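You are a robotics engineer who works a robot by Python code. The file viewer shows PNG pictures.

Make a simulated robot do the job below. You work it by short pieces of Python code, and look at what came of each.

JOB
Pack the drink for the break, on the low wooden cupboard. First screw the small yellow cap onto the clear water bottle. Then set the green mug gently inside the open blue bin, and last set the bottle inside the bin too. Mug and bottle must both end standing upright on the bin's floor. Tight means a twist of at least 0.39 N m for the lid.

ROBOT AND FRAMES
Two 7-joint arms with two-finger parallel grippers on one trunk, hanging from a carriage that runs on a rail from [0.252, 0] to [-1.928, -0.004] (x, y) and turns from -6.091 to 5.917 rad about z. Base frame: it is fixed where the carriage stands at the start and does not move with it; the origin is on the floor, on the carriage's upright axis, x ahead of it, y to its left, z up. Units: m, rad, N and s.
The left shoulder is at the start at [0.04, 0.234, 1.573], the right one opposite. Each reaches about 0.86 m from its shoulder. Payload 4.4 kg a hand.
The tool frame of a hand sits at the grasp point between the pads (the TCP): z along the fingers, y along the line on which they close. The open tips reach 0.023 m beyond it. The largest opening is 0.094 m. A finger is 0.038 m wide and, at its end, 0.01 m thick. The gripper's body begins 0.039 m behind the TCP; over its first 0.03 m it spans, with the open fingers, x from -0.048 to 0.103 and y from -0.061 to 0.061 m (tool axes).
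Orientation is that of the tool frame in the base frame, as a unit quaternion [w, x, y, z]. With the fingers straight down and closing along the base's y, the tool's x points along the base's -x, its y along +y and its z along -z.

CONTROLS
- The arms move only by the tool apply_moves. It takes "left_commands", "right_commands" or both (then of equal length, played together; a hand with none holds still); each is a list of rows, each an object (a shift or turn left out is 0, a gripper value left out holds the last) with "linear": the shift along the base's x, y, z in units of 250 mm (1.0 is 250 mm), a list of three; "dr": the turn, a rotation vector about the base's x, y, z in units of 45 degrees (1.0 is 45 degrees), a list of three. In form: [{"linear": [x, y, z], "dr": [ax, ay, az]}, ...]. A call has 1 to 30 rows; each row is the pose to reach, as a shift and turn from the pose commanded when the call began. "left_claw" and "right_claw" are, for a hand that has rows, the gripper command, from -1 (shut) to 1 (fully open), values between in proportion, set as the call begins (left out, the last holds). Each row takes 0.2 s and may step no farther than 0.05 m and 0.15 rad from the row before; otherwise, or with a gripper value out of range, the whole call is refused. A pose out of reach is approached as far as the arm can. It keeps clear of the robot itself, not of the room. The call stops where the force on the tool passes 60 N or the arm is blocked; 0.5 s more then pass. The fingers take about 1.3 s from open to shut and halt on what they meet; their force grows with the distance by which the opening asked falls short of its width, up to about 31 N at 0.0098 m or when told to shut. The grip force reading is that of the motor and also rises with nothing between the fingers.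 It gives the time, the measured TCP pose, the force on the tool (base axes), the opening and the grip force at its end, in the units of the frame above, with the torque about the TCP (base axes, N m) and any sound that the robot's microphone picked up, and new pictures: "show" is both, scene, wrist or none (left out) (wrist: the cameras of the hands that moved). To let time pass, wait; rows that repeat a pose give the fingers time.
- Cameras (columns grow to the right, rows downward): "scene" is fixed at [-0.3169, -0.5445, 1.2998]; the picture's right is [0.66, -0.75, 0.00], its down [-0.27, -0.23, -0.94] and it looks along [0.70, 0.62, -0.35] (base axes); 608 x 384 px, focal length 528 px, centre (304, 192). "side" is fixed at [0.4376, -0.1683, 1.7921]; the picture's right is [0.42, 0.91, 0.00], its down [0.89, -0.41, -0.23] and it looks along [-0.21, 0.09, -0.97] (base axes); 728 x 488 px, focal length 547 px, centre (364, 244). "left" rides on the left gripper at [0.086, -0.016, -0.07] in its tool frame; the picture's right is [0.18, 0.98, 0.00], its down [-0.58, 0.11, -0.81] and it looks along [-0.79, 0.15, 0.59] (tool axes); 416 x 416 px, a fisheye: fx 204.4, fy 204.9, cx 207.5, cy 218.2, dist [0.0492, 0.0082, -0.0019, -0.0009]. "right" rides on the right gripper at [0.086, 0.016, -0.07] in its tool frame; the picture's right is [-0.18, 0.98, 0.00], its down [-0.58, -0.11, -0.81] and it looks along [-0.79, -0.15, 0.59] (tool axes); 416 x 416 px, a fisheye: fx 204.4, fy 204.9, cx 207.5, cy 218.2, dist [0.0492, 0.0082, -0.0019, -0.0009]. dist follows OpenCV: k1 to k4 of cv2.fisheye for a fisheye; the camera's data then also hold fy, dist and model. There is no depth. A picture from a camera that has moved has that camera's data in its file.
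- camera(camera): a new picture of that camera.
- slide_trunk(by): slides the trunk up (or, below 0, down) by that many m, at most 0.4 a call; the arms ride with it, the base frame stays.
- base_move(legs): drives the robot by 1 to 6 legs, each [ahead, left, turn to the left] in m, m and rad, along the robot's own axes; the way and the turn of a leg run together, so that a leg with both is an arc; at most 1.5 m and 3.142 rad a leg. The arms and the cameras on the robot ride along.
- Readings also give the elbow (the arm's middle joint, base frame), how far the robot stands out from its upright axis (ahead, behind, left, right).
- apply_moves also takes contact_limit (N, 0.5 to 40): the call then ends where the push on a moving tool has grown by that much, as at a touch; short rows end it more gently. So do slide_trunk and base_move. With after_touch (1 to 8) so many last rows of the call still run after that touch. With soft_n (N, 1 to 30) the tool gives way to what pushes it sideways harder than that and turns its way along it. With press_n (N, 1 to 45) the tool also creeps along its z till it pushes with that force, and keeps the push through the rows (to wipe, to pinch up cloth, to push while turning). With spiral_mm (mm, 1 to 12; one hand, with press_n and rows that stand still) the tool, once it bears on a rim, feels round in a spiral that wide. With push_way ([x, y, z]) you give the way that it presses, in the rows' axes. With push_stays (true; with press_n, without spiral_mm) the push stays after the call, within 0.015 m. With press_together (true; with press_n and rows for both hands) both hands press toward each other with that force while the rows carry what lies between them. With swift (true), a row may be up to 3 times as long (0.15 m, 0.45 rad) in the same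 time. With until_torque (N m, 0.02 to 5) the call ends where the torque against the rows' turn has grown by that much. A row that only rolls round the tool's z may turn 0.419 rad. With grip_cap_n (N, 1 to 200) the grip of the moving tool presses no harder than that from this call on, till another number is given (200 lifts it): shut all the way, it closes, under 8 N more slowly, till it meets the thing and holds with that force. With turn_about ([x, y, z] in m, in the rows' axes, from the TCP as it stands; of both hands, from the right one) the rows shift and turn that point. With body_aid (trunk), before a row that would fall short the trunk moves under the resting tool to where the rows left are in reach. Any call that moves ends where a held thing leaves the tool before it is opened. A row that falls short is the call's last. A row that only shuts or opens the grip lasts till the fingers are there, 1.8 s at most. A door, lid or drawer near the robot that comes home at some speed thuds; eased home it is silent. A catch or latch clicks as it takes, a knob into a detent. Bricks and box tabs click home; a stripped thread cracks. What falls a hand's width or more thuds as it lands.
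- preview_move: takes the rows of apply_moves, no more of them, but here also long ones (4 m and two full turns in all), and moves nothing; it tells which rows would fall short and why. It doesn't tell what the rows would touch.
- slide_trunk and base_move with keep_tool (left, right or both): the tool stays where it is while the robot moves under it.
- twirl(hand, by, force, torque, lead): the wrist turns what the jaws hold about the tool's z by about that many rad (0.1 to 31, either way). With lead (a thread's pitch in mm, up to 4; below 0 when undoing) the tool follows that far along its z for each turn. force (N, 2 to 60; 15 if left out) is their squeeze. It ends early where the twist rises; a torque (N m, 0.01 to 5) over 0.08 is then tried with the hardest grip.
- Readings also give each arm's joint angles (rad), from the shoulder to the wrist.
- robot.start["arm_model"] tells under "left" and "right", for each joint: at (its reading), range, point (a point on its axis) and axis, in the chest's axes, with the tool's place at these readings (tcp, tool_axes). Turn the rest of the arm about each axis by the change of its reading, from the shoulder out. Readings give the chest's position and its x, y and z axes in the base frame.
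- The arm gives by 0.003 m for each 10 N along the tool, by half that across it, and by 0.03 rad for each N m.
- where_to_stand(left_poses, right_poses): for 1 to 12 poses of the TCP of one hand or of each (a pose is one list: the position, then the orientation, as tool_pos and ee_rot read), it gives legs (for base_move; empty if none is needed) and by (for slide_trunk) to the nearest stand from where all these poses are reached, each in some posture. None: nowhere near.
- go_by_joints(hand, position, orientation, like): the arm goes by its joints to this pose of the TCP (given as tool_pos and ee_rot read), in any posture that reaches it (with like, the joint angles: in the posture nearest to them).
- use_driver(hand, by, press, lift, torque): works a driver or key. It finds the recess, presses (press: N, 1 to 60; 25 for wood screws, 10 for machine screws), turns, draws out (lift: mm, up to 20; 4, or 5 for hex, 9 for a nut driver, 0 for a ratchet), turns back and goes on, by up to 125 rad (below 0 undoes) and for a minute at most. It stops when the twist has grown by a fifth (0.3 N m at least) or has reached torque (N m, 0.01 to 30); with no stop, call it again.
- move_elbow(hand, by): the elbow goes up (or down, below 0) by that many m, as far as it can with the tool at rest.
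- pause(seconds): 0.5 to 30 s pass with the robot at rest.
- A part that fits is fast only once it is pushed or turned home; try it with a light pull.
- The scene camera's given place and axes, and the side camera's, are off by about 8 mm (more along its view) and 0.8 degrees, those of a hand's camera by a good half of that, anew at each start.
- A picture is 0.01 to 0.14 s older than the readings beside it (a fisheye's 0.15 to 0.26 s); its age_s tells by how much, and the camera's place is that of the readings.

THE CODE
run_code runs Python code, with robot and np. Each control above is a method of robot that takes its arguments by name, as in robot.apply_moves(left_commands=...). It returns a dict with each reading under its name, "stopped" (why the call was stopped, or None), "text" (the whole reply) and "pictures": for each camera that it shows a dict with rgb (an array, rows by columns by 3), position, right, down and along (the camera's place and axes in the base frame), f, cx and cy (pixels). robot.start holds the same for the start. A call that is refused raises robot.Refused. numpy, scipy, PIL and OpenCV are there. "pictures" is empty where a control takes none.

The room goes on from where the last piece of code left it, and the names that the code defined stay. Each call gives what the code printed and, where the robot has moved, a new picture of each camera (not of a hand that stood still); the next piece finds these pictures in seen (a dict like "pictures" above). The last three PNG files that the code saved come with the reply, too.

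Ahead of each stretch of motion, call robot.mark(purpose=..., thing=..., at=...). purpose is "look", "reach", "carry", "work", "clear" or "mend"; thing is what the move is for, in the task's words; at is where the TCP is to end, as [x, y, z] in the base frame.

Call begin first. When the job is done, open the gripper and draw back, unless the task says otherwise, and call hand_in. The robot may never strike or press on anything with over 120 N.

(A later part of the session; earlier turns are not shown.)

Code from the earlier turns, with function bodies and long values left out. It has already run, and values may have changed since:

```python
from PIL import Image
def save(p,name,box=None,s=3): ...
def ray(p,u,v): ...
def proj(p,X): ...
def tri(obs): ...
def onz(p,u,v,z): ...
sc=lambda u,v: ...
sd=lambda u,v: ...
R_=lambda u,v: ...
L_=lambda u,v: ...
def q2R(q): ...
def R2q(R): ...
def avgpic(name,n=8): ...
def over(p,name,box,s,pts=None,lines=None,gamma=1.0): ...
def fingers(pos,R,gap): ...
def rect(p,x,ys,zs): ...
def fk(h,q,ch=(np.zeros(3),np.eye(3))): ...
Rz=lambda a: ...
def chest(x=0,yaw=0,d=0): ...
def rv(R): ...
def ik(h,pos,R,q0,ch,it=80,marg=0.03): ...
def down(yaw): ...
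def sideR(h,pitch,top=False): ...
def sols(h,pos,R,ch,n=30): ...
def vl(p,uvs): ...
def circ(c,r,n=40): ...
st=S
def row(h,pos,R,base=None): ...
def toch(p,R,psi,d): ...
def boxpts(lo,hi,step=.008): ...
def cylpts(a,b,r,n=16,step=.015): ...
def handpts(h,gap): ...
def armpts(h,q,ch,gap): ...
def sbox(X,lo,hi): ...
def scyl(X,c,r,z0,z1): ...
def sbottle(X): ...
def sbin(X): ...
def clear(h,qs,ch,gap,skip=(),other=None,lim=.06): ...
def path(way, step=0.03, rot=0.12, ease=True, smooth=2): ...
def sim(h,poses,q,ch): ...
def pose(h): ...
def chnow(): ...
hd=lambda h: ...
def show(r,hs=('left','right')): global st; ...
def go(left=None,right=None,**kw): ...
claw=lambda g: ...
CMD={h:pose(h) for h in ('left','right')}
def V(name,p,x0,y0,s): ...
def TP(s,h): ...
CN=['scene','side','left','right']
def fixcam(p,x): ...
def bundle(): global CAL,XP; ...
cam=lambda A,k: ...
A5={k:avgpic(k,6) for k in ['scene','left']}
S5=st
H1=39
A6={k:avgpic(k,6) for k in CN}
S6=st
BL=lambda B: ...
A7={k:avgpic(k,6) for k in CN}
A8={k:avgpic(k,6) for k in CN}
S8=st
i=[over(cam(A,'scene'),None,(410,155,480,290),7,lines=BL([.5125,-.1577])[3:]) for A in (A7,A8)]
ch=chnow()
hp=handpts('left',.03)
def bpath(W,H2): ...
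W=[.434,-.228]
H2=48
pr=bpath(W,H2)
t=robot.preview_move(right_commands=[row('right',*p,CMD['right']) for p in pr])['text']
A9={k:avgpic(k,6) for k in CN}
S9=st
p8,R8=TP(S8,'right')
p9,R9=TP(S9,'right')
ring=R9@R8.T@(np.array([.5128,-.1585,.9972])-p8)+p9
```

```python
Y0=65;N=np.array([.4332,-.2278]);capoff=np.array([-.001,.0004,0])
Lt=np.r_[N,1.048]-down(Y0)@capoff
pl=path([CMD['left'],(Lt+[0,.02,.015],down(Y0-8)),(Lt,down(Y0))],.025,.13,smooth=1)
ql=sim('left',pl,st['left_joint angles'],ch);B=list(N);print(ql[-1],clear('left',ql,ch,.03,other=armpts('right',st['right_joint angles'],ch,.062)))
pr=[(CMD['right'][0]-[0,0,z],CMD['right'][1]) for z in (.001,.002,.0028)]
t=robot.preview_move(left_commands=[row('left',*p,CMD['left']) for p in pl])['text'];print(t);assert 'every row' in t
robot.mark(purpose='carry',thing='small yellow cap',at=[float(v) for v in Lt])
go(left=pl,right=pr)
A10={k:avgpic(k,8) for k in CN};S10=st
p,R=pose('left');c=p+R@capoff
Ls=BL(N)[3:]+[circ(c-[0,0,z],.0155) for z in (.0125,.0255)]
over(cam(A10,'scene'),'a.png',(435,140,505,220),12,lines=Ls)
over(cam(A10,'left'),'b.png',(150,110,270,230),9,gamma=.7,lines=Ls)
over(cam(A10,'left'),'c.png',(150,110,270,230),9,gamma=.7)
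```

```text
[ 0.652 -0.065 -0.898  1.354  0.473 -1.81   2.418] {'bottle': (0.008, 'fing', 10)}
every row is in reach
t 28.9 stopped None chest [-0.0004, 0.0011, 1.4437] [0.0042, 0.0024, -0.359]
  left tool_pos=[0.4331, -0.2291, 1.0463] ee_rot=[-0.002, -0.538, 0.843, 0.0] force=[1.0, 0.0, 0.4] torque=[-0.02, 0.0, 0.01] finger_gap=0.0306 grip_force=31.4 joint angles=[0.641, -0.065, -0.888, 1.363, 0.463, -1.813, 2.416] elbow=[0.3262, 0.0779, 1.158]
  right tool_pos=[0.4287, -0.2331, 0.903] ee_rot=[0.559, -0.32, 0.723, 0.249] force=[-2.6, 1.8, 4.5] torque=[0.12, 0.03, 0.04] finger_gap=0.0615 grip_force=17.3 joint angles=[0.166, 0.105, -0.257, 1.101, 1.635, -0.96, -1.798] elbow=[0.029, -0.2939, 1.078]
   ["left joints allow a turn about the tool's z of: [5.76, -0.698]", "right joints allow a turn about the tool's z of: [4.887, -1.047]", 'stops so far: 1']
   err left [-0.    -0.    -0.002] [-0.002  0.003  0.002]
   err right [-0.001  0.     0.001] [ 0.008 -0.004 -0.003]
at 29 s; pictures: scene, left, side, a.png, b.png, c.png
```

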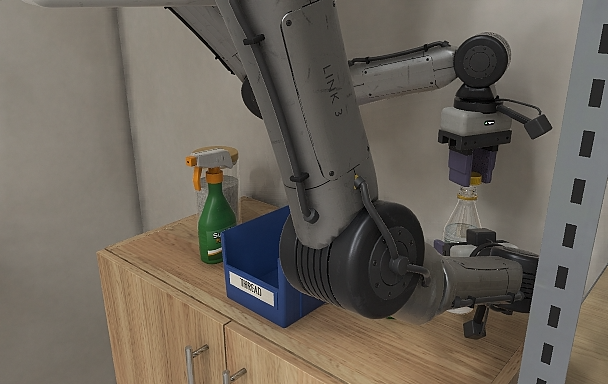

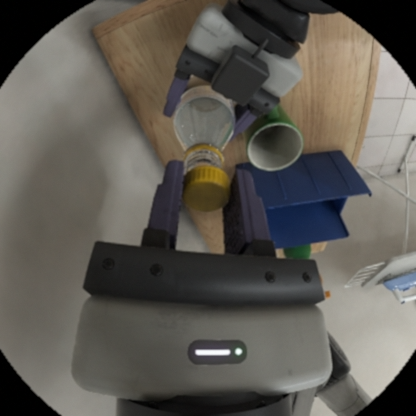

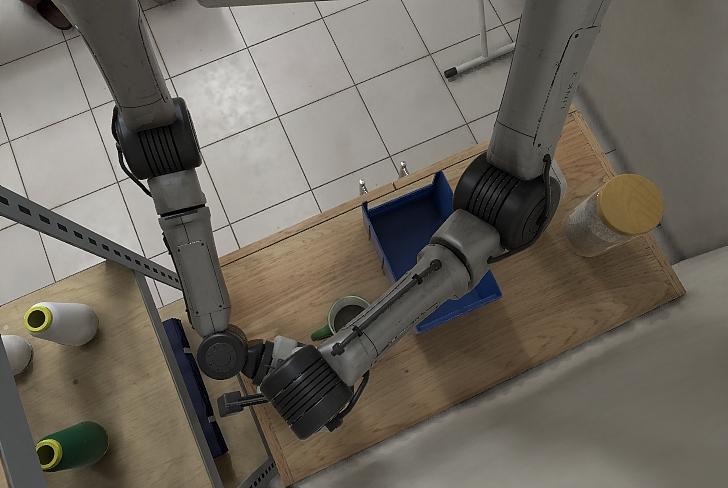

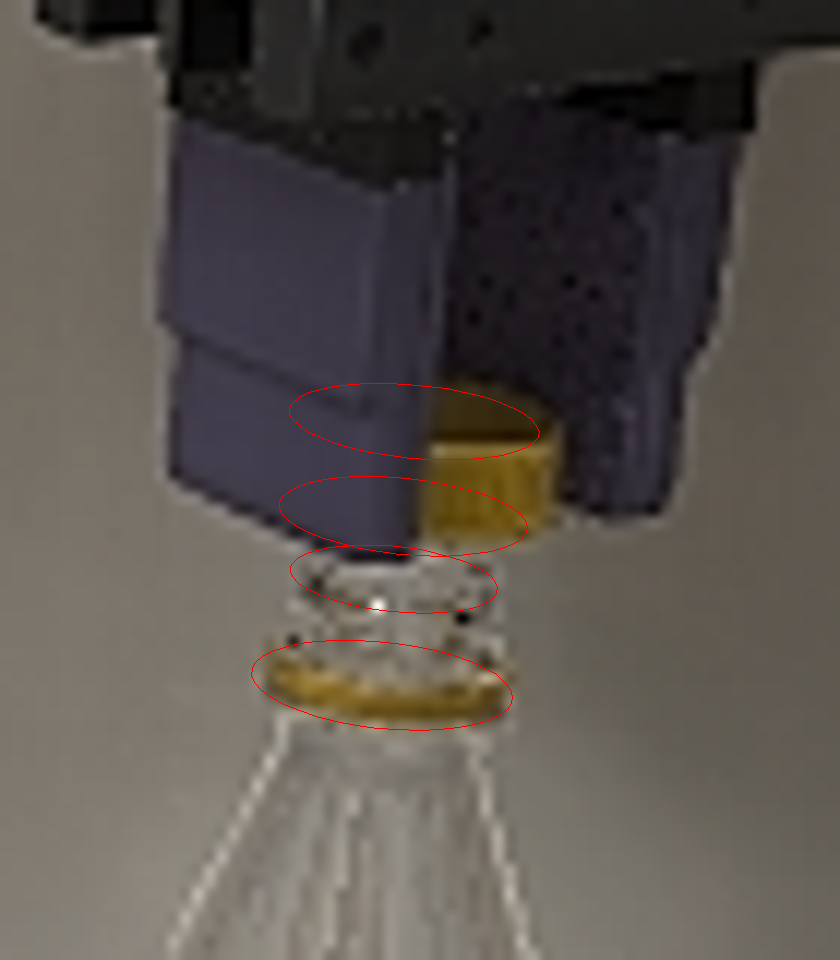

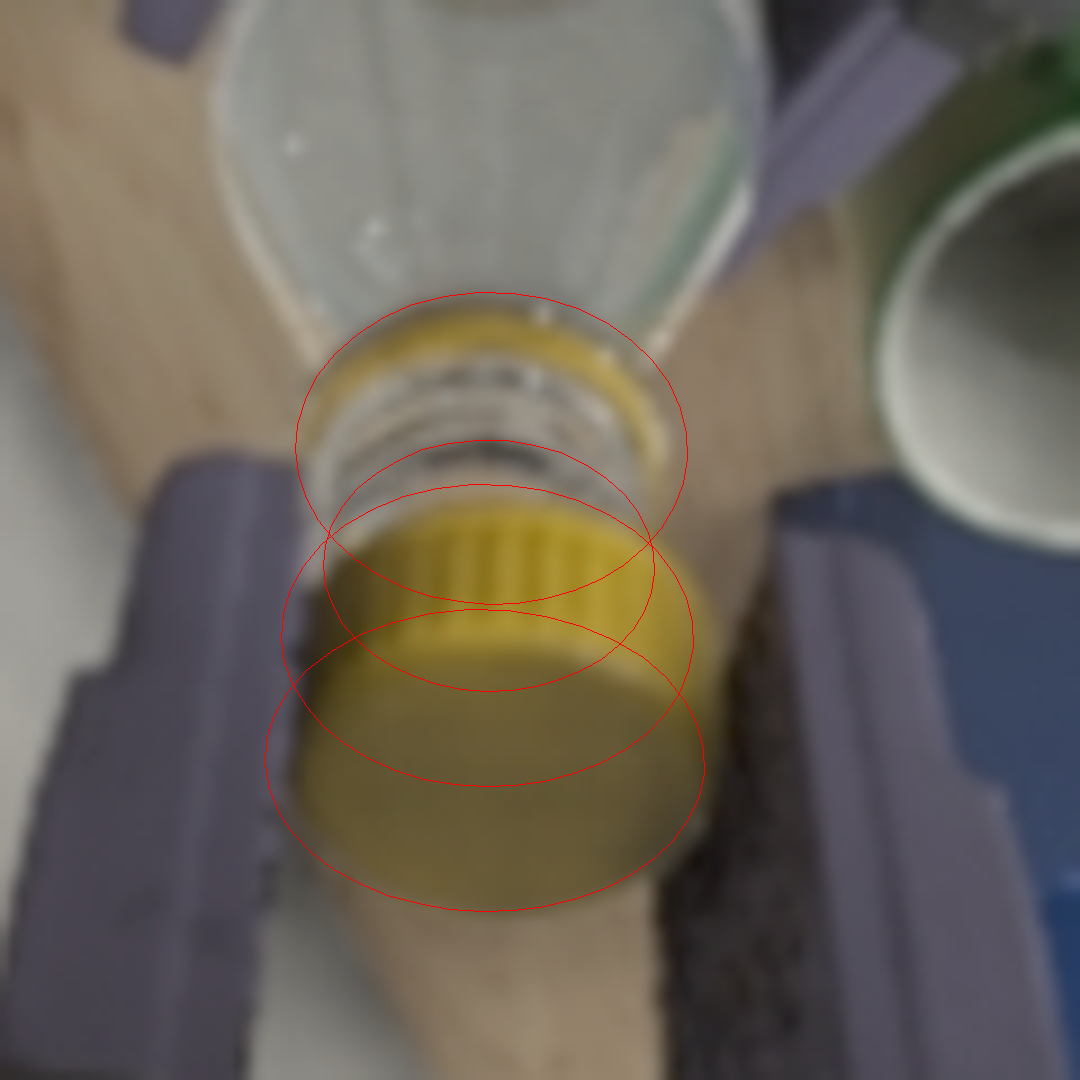

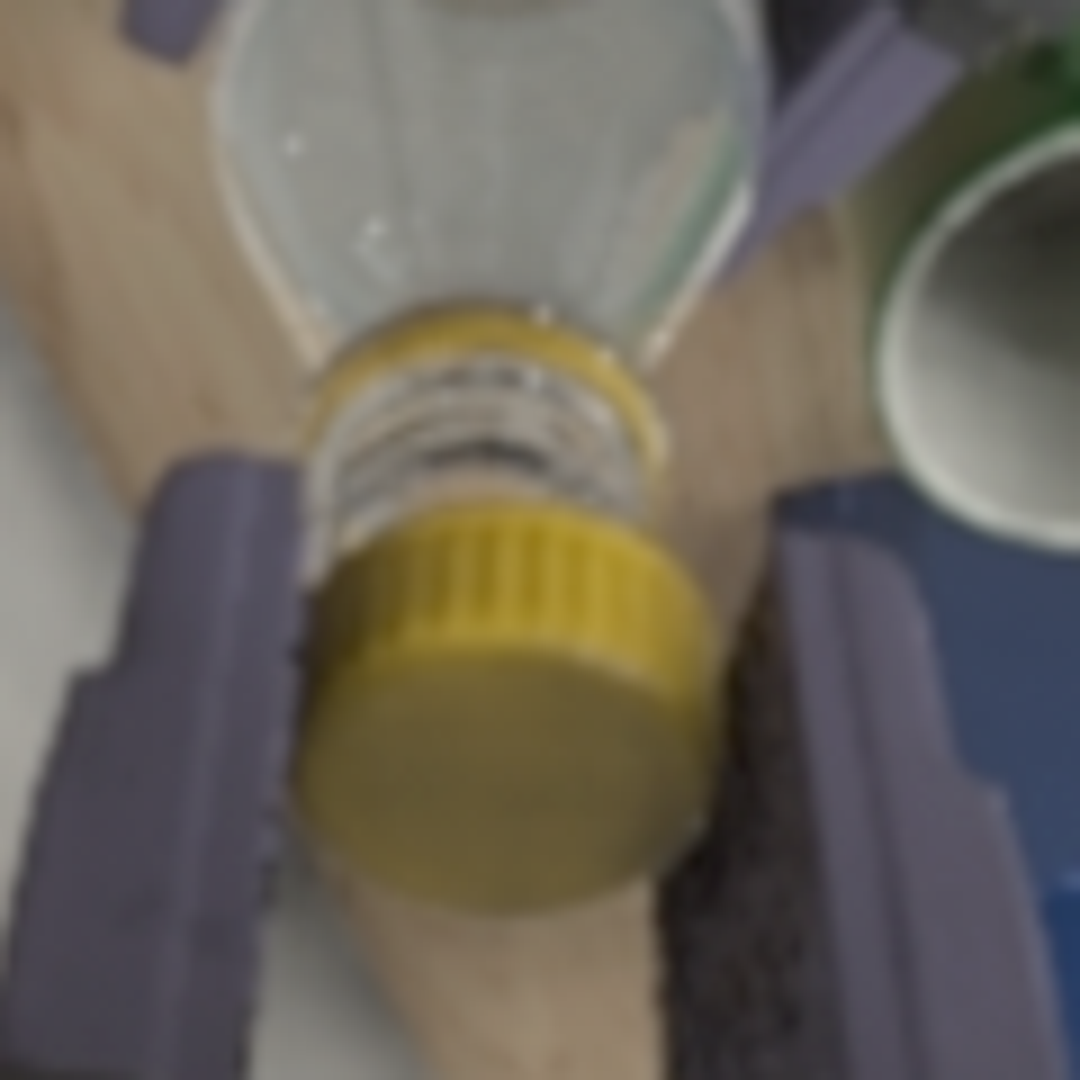

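```python
def yel(p):
    a=p['rgb'].astype(float);y=(np.minimum(a[...,0],a[...,1]*1.25)-a[...,2])/(a.max(2)+10)
    q=dict(p);q['rgb']=np.repeat(np.clip(y*330,0,255)[...,None],3,2).astype(np.uint8);return q
def capL(s,o=np.array([0,0,0.]),zs=(.011,.0255),r=.0155):
    p,R=TP(s,'left');return [circ(o+[0,0,z],r)@R.T+p for z in zs]
def tipL(s):
    p,R=TP(s,'left');g=s['left_finger_gap']/2
    return [np.array([[.018,k*g,.022],[.018,k*(g+.01),.022],[-.018,k*(g+.01),.022],[-.018,k*g,.022],[.018,k*g,.022]])@R.T+p for k in(1,-1)]
i=[over(f(cam(A9,'scene')),None,(355,120,410,160),14,lines=capL(S9)+tipL(S9),gamma=.7) for f in (dict,yel)]
j=[over(f(cam(A10,'scene')),None,(443,165,498,205),14,lines=capL(S10)+tipL(S10)+[circ(list(N)+[z],.0155) for z in (.9965,.999)],gamma=.7) for f in (dict,yel)]
Image.fromarray(np.vstack([np.hstack(i),np.hstack(j)])).save('a.png')
i=[over(cam(A6,'right'),None,(325,190,385,245),12,lines=capL(S6)+tipL(S6),gamma=.6),over(cam(A5,'scene'),None,(370,329,430,384),12,lines=capL(S5)+tipL(S5),gamma=.7)]
Image.fromarray(np.hstack(i)).save('b.png')
over(yel(cam(A10,'left')),'c.png',(165,135,250,220),11,lines=capL(S10)+tipL(S10)+[circ(list(N)+[z],.0155) for z in (.9965,.999)])
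```

```text
at 29 s; pictures: a.png, b.png, c.png
```

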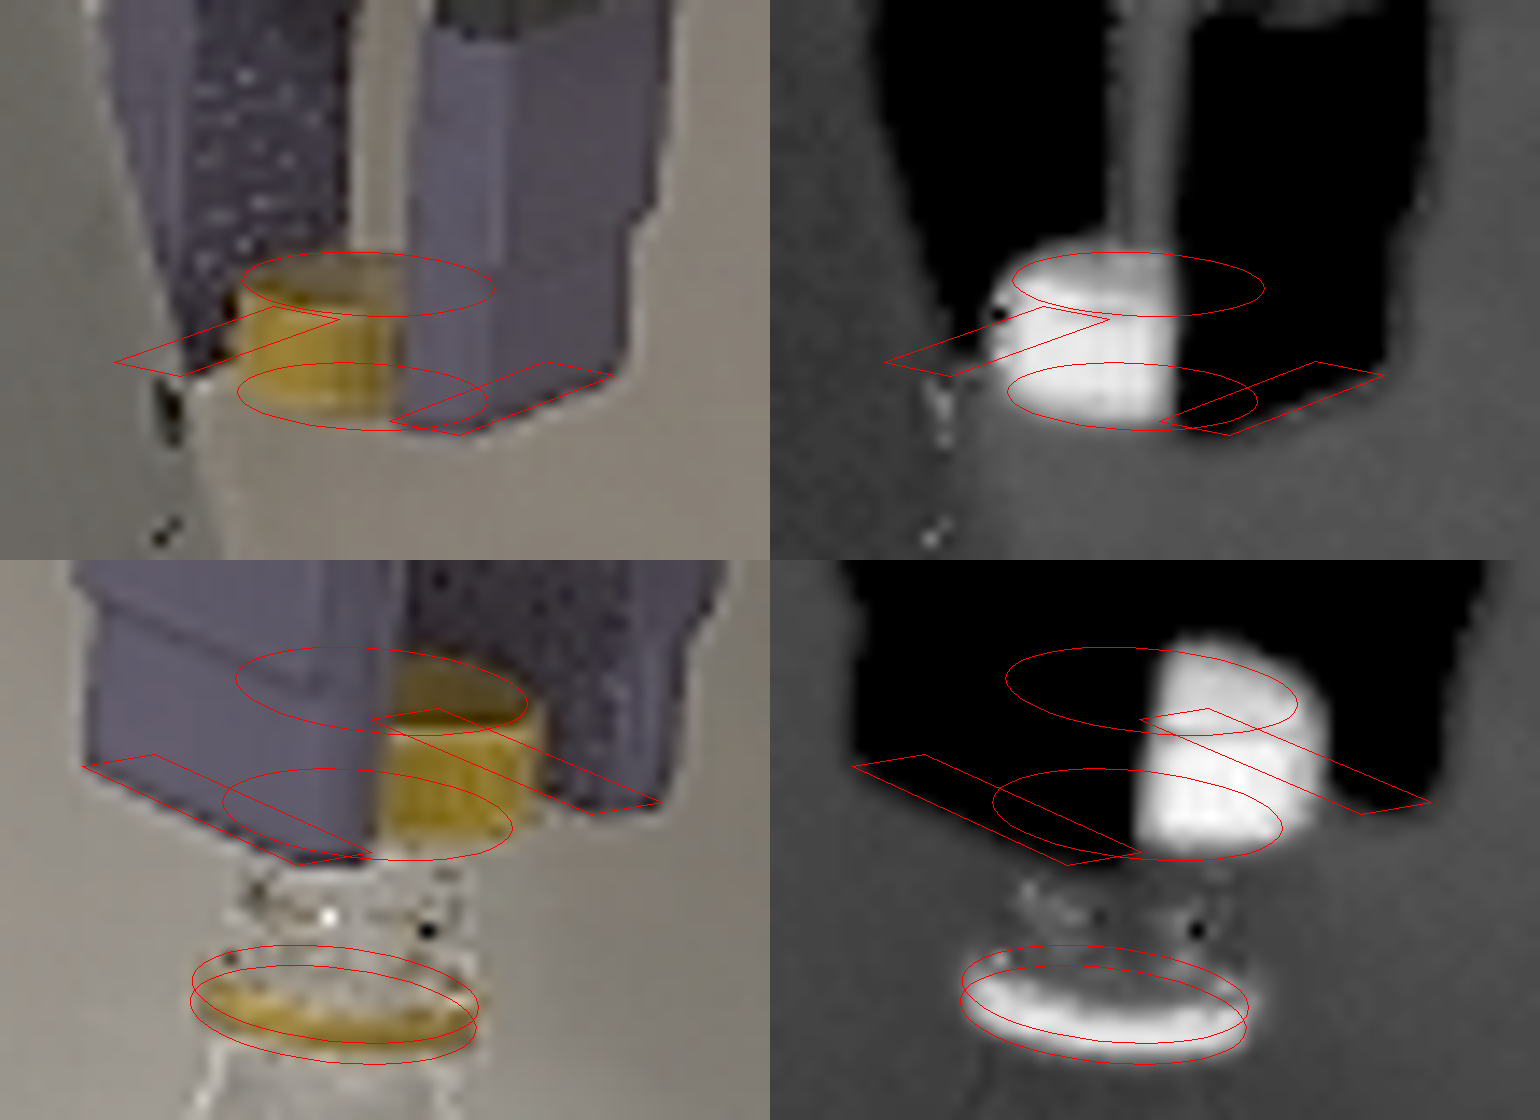

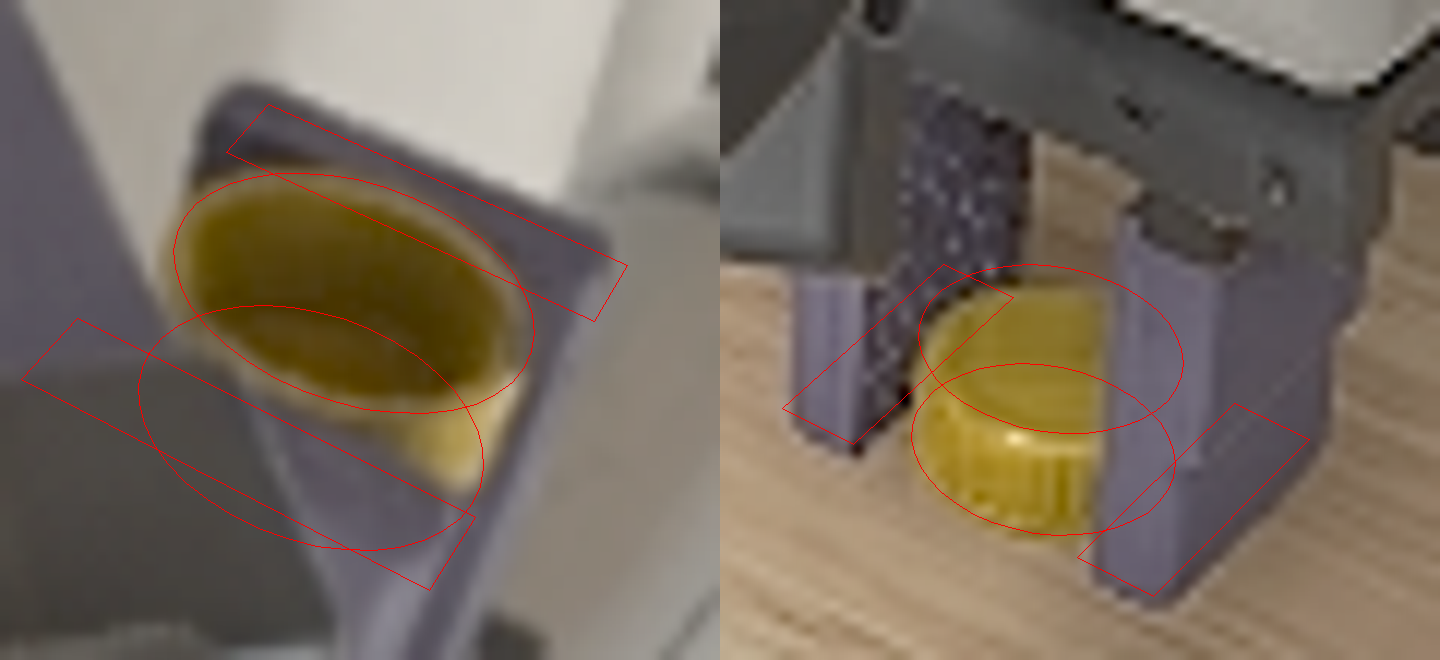

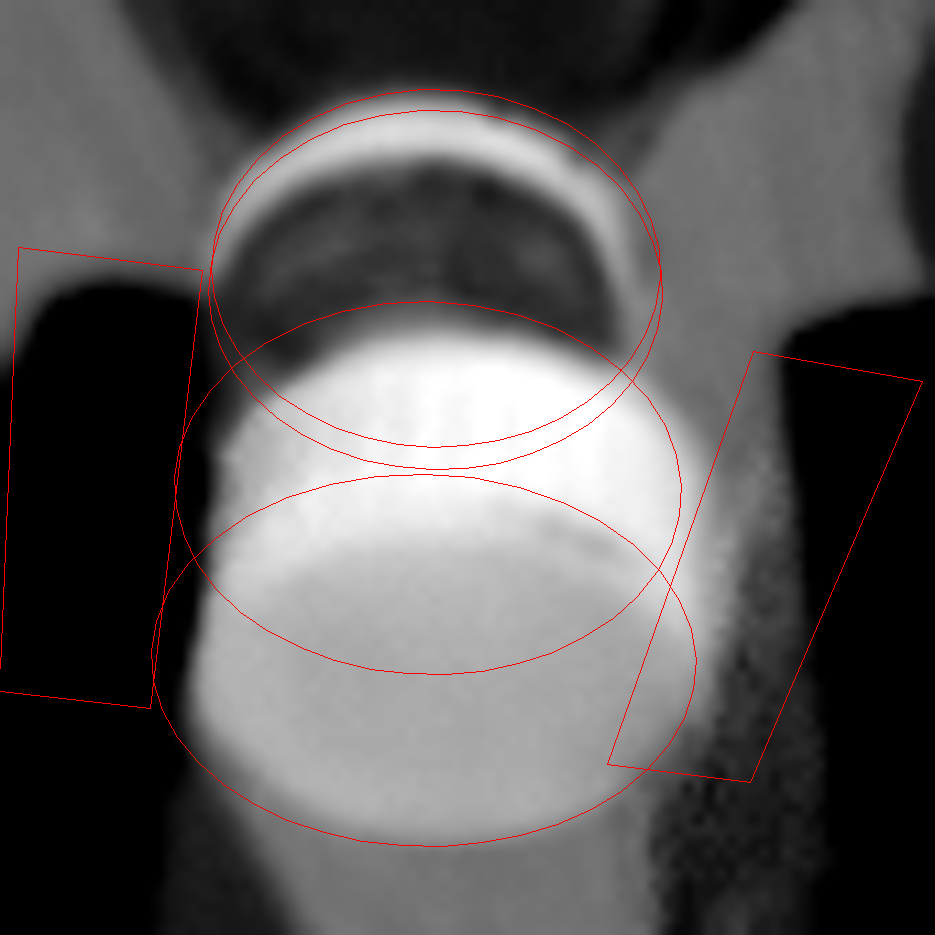

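```python
p1=np.array([.4353,-.227,1.0405])
robot.mark(purpose='carry',thing='small yellow cap',at=[.4353,-.227,1.028])
go(left=[((CMD['left'][0]+p1)/2,down(Y0)),(p1,down(Y0))])
A11={k:avgpic(k,8) for k in ['scene','left']};S11=st
over(cam(A11,'scene'),'a.png',(443,165,498,210),16,gamma=.7)
over(cam(A11,'left'),'b.png',(165,135,250,220),11,gamma=.7)
over(cam(A11,'left'),'c.png',(165,135,250,220),11,gamma=.7,lines=capL(S11,np.array([-.001,.0018,0]),zs=(.0105,.025,.041,.0435),r=.0157))
```

```text
t 29.6 stopped None chest [-0.0004, 0.0011, 1.4437] [0.0042, 0.0024, -0.359]
  left tool_pos=[0.4344, -0.2274, 1.0405] ee_rot=[-0.002, -0.539, 0.842, -0.001] force=[-0.1, 0.6, 0.2] torque=[-0.02, -0.01, -0.01] finger_gap=0.0306 grip_force=30.9 joint angles=[0.635, -0.061, -0.888, 1.351, 0.459, -1.798, 2.407] elbow=[0.324, 0.0791, 1.1572]
   ["left joints allow a turn about the tool's z of: [5.76, -0.698]", 'stops so far: 1']
   err left [-0.001 -0.     0.   ] [-0.004  0.002  0.004]
at 30 s; pictures: scene, left, side, a.png, b.png, c.png
```

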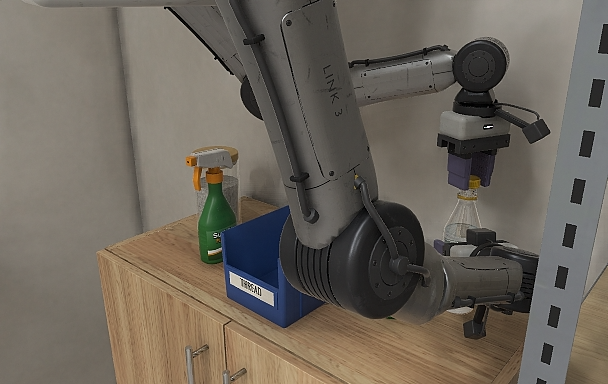

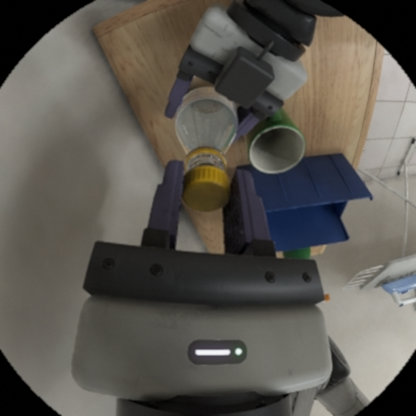

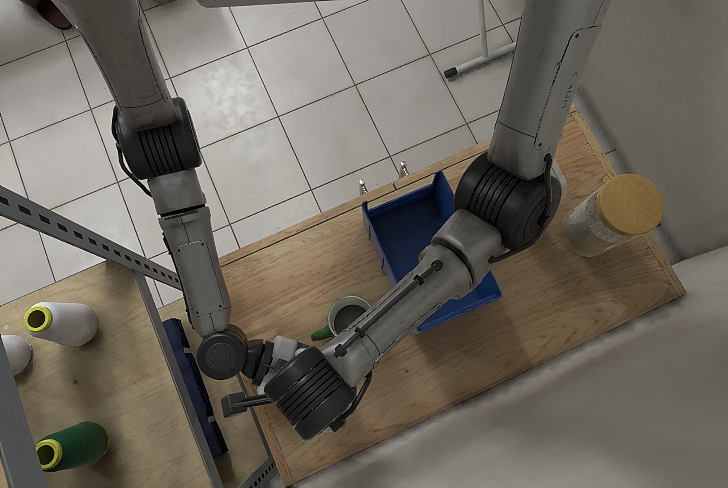

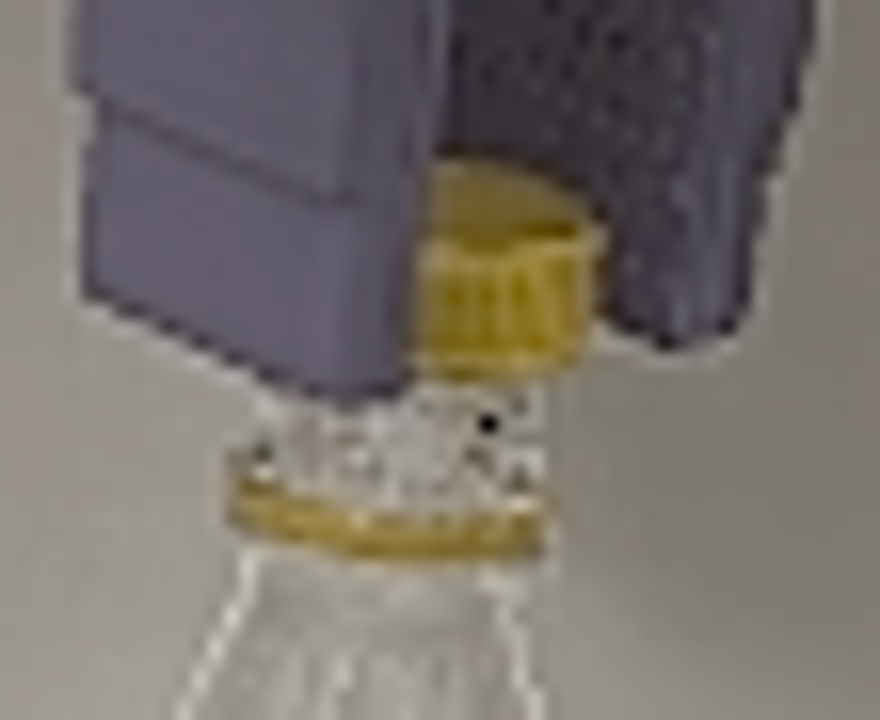

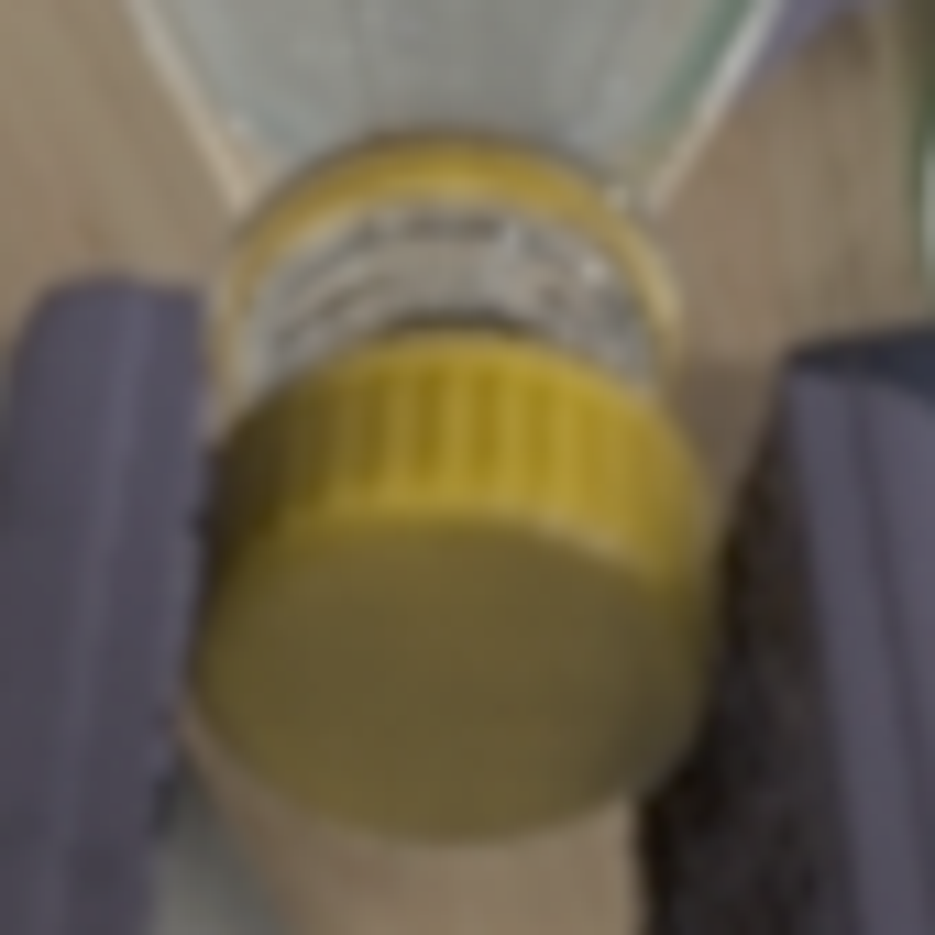

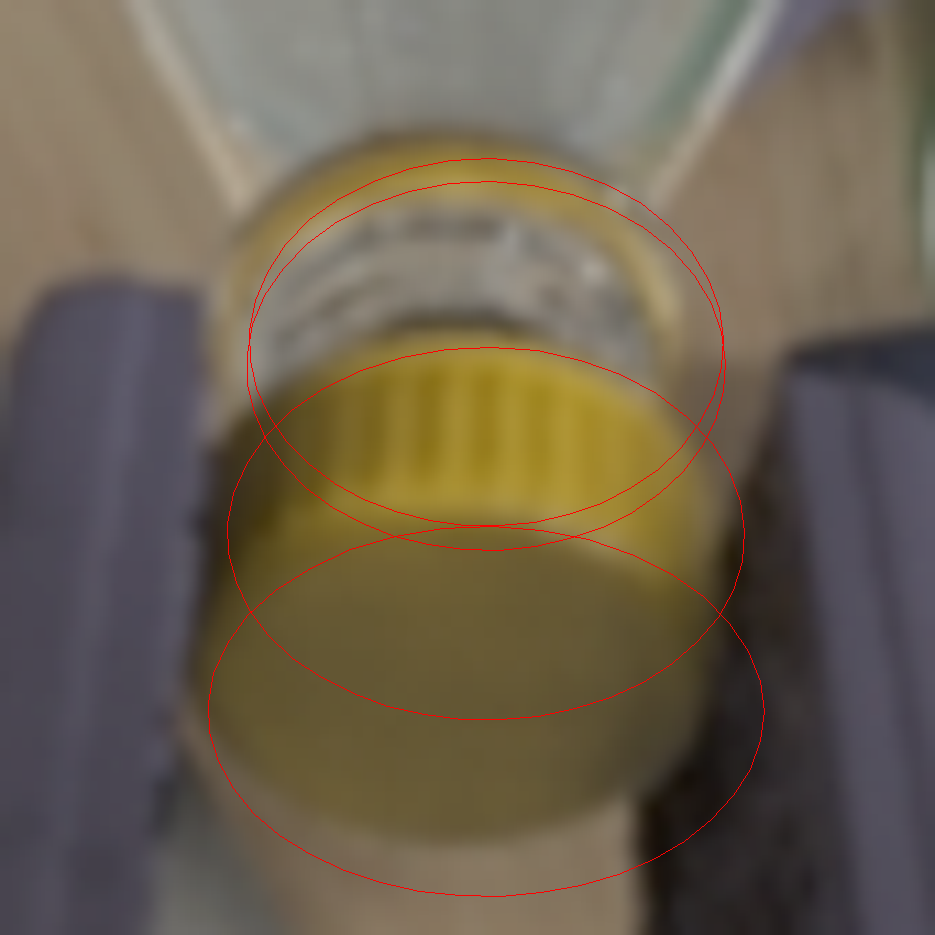

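```python
pl=[(np.array([.4356,-.2265,z]),down(Y0)) for z in np.arange(1.039,1.0235,-.0015)]
go(left=pl,contact_limit=3.5)
print(st['right_force'],st['right_torque'],st['right_tool_pos'])
A12={k:avgpic(k,8) for k in ['scene','left','right']};S12=st
over(cam(A12,'scene'),'a.png',(443,165,498,210),16,gamma=.7)
over(cam(A12,'left'),'b.png',(165,135,250,220),9,gamma=.7)
```

```text
t 31.1 stopped stopped in row 5 (left hand): the force on the tool changed by as much as was asked; the commanded pose now lies on the row's line, as far along as the tool got chest [-0.0004, 0.0012, 1.4436] [0.0042, 0.0024, -0.359]
  left tool_pos=[0.4364, -0.2267, 1.0361] ee_rot=[-0.001, -0.539, 0.842, -0.001] force=[-0.4, 0.0, 1.4] torque=[0.01, 0.02, 0.0] finger_gap=0.0306 grip_force=30.7 joint angles=[0.635, -0.061, -0.888, 1.339, 0.457, -1.787, 2.4] elbow=[0.3253, 0.0797, 1.1552]
   ["left joints allow a turn about the tool's z of: [5.76, -0.698]", 'stops so far: 1', "stopped in row 5 (left hand): the force on the tool changed by as much as was asked; the commanded pose now lies on the row's line, as far along as the tool got"]
   err left [ 0.001 -0.     0.012] [-0.003  0.001  0.004]
[0.2, 0.1, -4.6] [-0.05, 0.02, -0.01] [0.4285, -0.2329, 0.9031]
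at 31 s; pictures: scene, left, side, a.png, b.png
```

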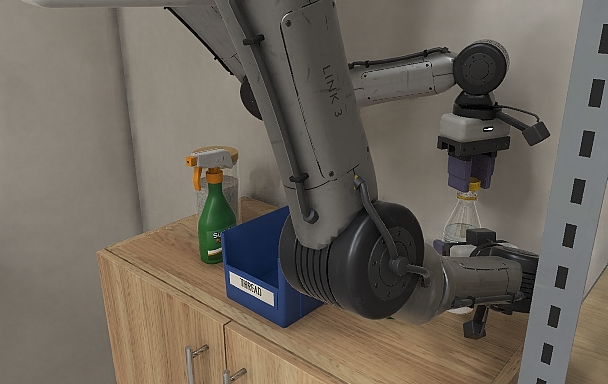

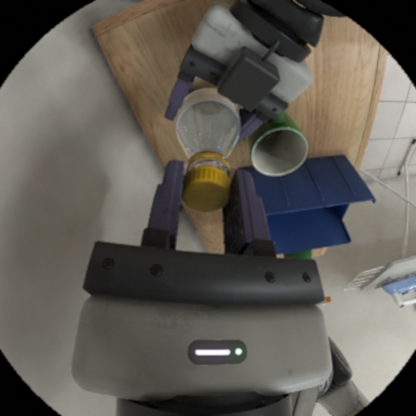

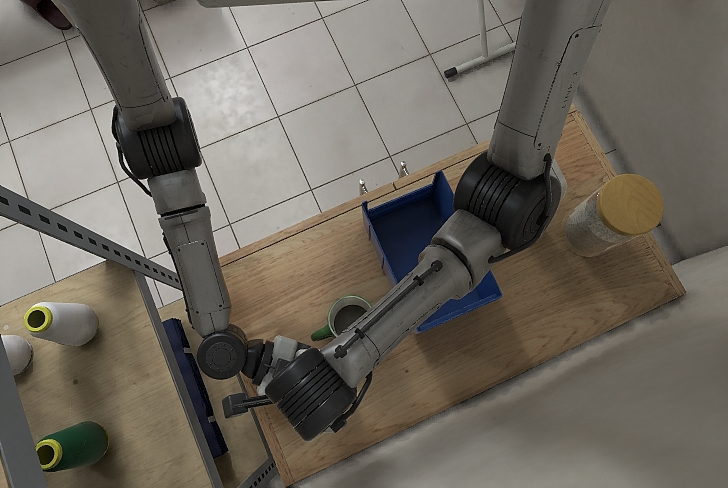

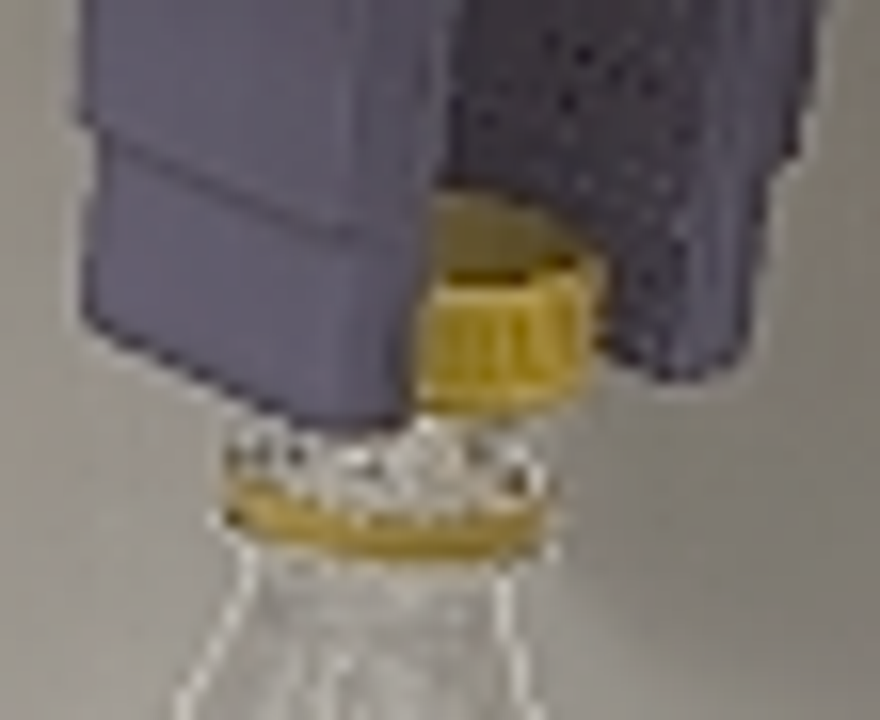

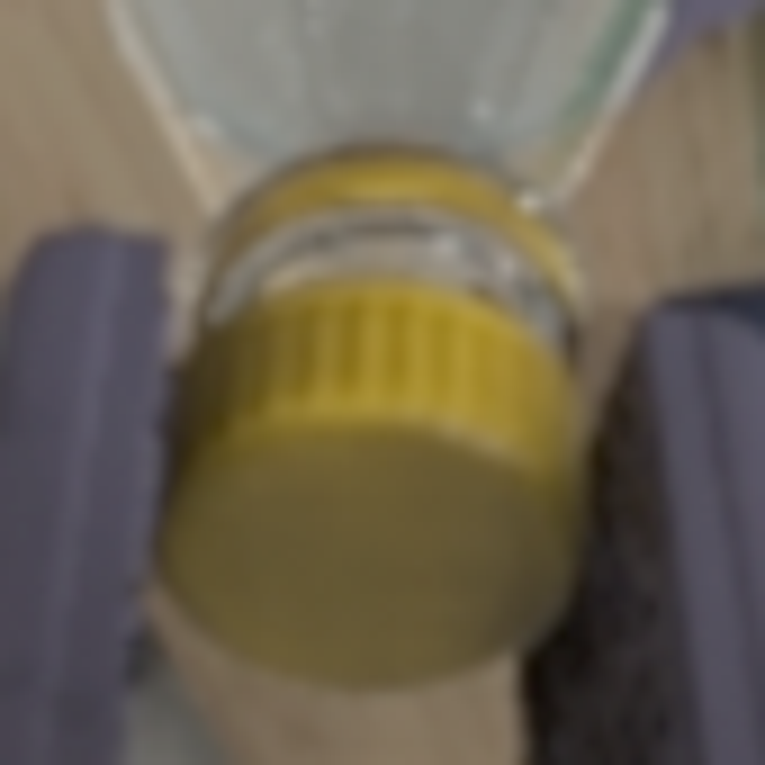

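```python
robot.mark(purpose='work',thing='small yellow cap',at=[.4352,-.2257,1.028])
p0,R0=CMD['left']
dl=np.array([-.0011,.001,0])
go(left=[(p0+dl*t,R0) for t in (.35,.7,1,1,1,1)],press_n=4)
print(st['right_force'],st['right_torque'],st['right_tool_pos'])
def look():
    A={k:avgpic(k,8) for k in ['scene','left','right']}
    i=[over(cam(A,'scene'),None,(443,165,498,210),16,gamma=.7),over(cam(A,'left'),None,(165,135,255,225),8,gamma=.7)]
    Image.fromarray(np.hstack(i)).save('a.png');return A
A13=look();S13=st
```

```text
t 32.5 stopped None chest [-0.0004, 0.0011, 1.4437] [0.0042, 0.0024, -0.359]
  left tool_pos=[0.4341, -0.2262, 1.0359] ee_rot=[0.0, -0.539, 0.843, -0.002] force=[1.3, -0.3, 5.0] torque=[0.05, -0.02, 0.05] finger_gap=0.0306 grip_force=30.7 joint angles=[0.632, -0.059, -0.89, 1.346, 0.454, -1.787, 2.402] elbow=[0.3244, 0.0789, 1.1559]
   ['left_mean force: [0.97, -1.01, 4.59]', 'right_mean force: [-1.57, 0.95, -5.08]', "left joints allow a turn about the tool's z of: [5.76, -0.698]", 'stops so far: 1']
   err left [-0.001 -0.001 -0.   ] [-0.001 -0.003 -0.001]
[-1.9, 0.5, -5.1] [-0.09, -0.08, 0.04] [0.4283, -0.2327, 0.903]
at 32 s; pictures: scene, side, a.png
```

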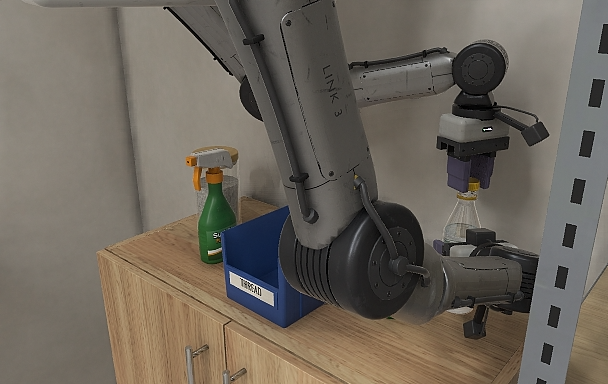

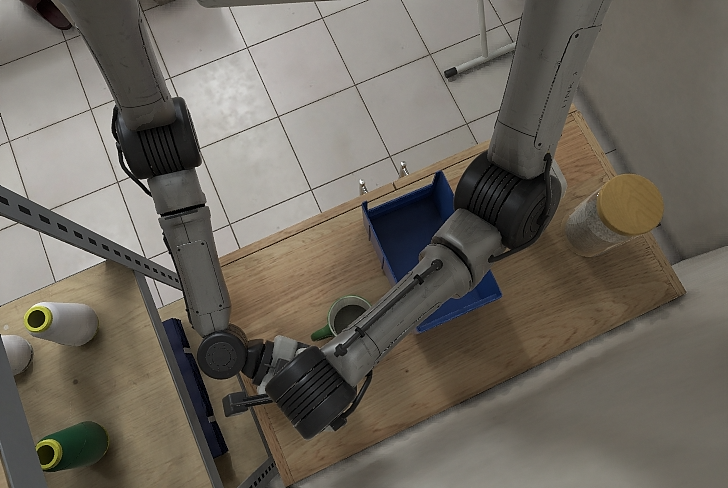

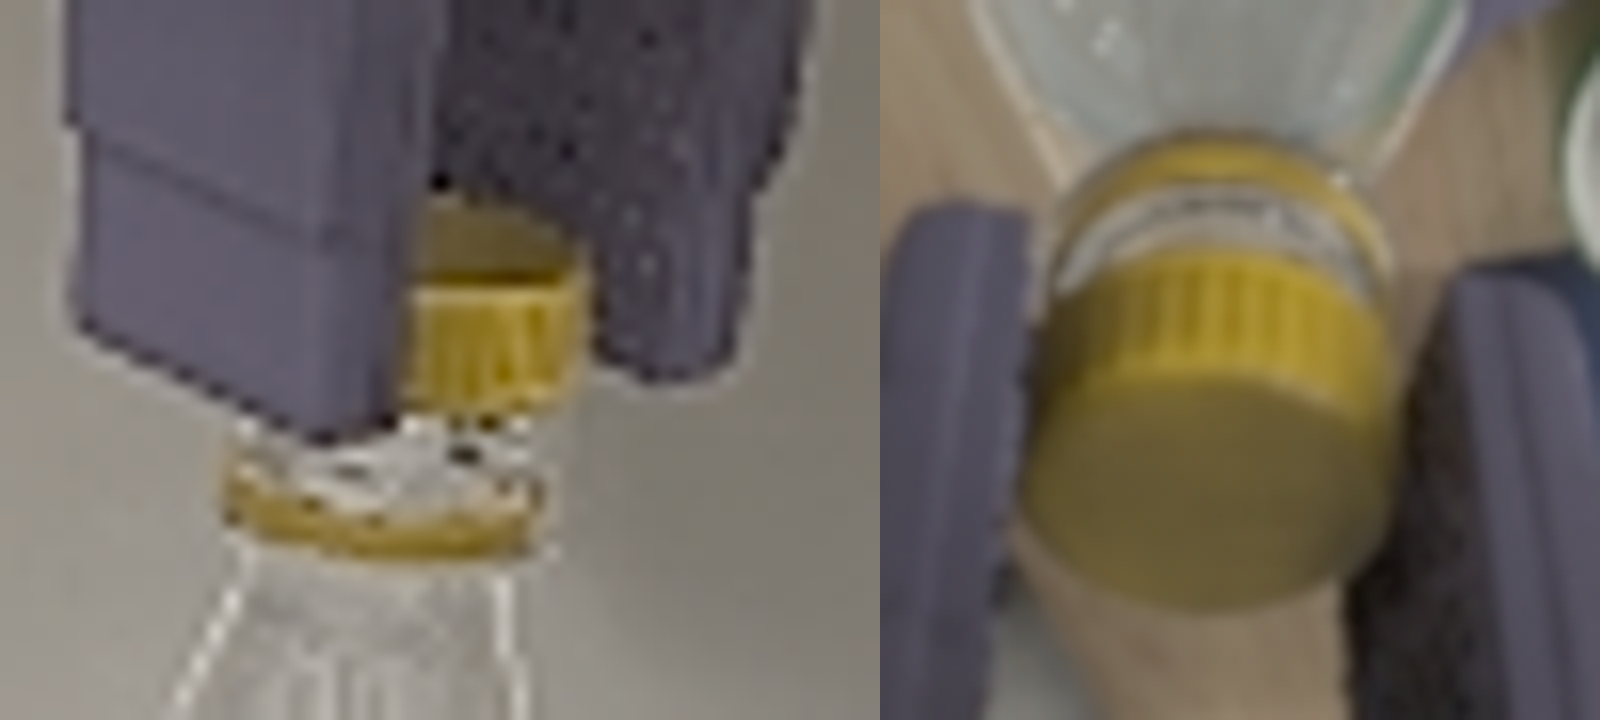

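```python
go(left=[CMD['left']]*2,press_n=7,spiral_mm=3)
print(st['right_force'],st['right_torque'],st['right_tool_pos'])
A14=look();S14=st
```

```text
t 35.9 stopped stopped in row 2 (left hand): it sank and bears again, or is held from two sides; the commanded pose is now the measured one chest [-0.0004, 0.0011, 1.4436] [0.0042, 0.0024, -0.359]
  left tool_pos=[0.4334, -0.2255, 1.0295] ee_rot=[-0.001, -0.538, 0.843, -0.001] force=[-0.1, 0.9, 0.7] torque=[0.0, -0.01, -0.02] finger_gap=0.0306 grip_force=30.8 joint angles=[0.623, -0.061, -0.887, 1.333, 0.447, -1.775, 2.395] elbow=[0.323, 0.077, 1.1523]
   ['left_mean force: [0.53, -0.37, 5.99]', 'right_mean force: [-1.48, 0.53, -4.54]', "left joints allow a turn about the tool's z of: [5.76, -0.698]", 'the left tool went since the first touch: [-0.0001, 0.0009, -0.0065]', 'stops so far: 1', 'stopped in row 2 (left hand): it sank and bears again, or is held from two sides; the commanded pose is now the measured one']
   err left [-0.001  0.001 -0.006] [ 0.001  0.003 -0.002]
[-0.6, -0.1, -4.2] [0.01, 0.0, 0.02] [0.4285, -0.2329, 0.9029]
at 36 s; pictures: scene, left, side, a.png
```

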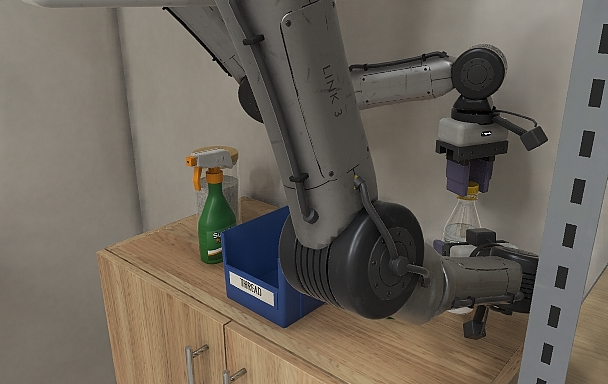

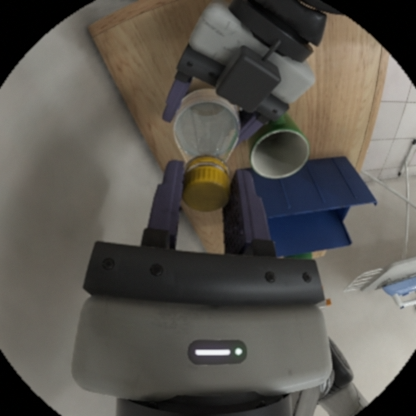

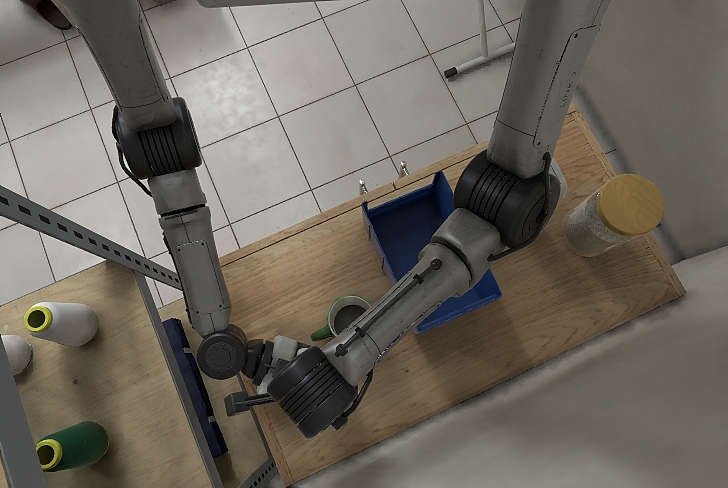

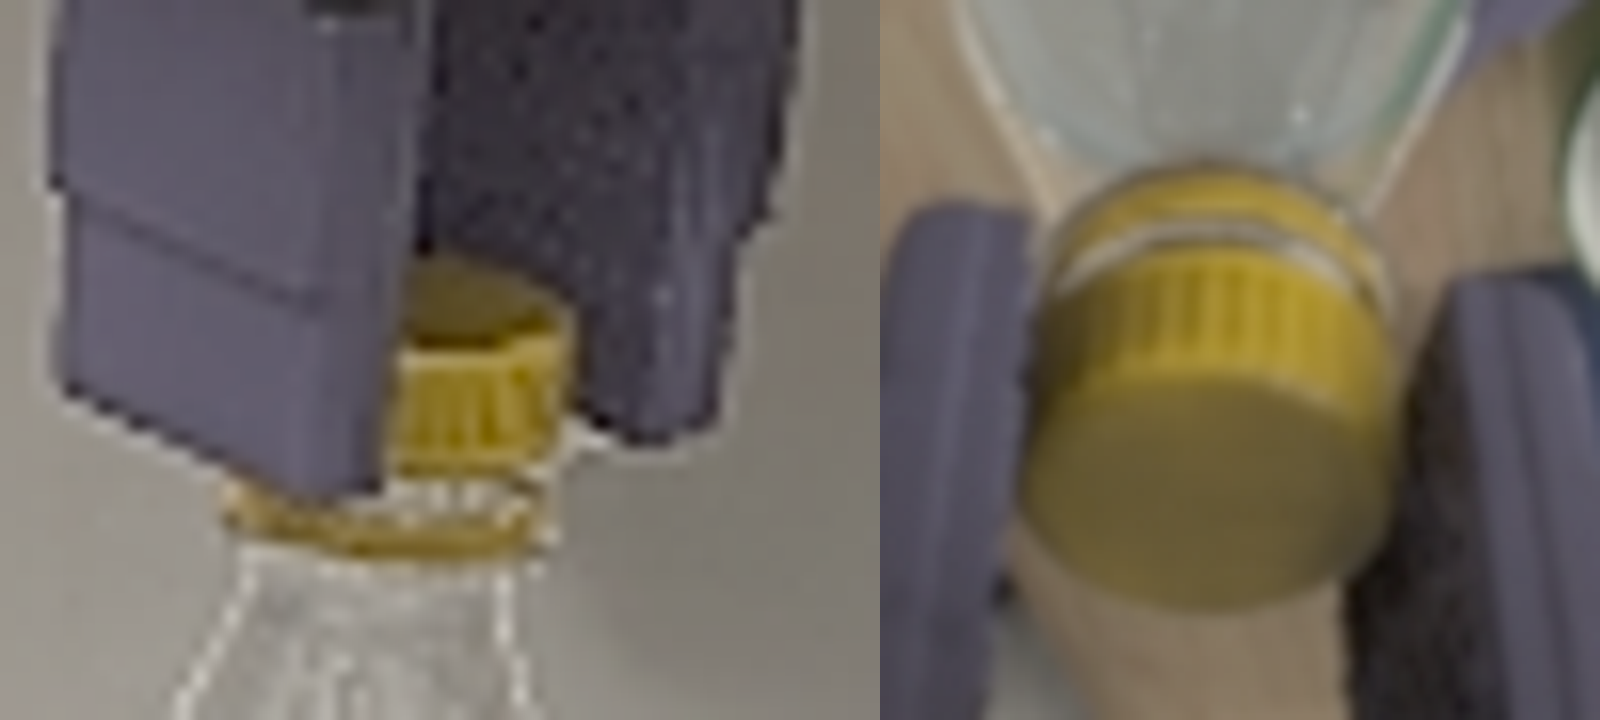

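```python
p,R=pose('left');X=handpts('left',.03)['cam']@R.T+p
sdp={'side':avgpic('side',4)}
i=[over(cam(A14,'scene'),None,(480,100,560,170),10,pts=X,gamma=.7),over(cam(sdp,'side'),None,(200,365,280,435),10,pts=X,gamma=.6)]
Image.fromarray(np.hstack(i)).save('a.png')
p0,R0=CMD['left']
angs=np.r_[.08,np.linspace(.25,5.5,26)]
pl=[(p0,Rz(-a)@R0) for a in angs]
ql=sim('left',pl,st['left_joint angles'],chnow());print(ql[-1],clear('left',ql,chnow(),.03,skip=['bottle'],other=armpts('right',st['right_joint angles'],chnow(),.062),lim=.08))
rows=[{"dr":[0,0,float(-a/(np.pi/4))]} for a in angs]
print(robot.preview_move(left_commands=rows)['text'])
```

```text
[ 1.195  0.077 -1.781  1.329  1.246 -1.261 -2.662] {'other': (0.046, 'fing', 22), 'wall': (0.017, 'cam', 22)}
every row is in reach
at 36 s; pictures: scene, side, a.png
```

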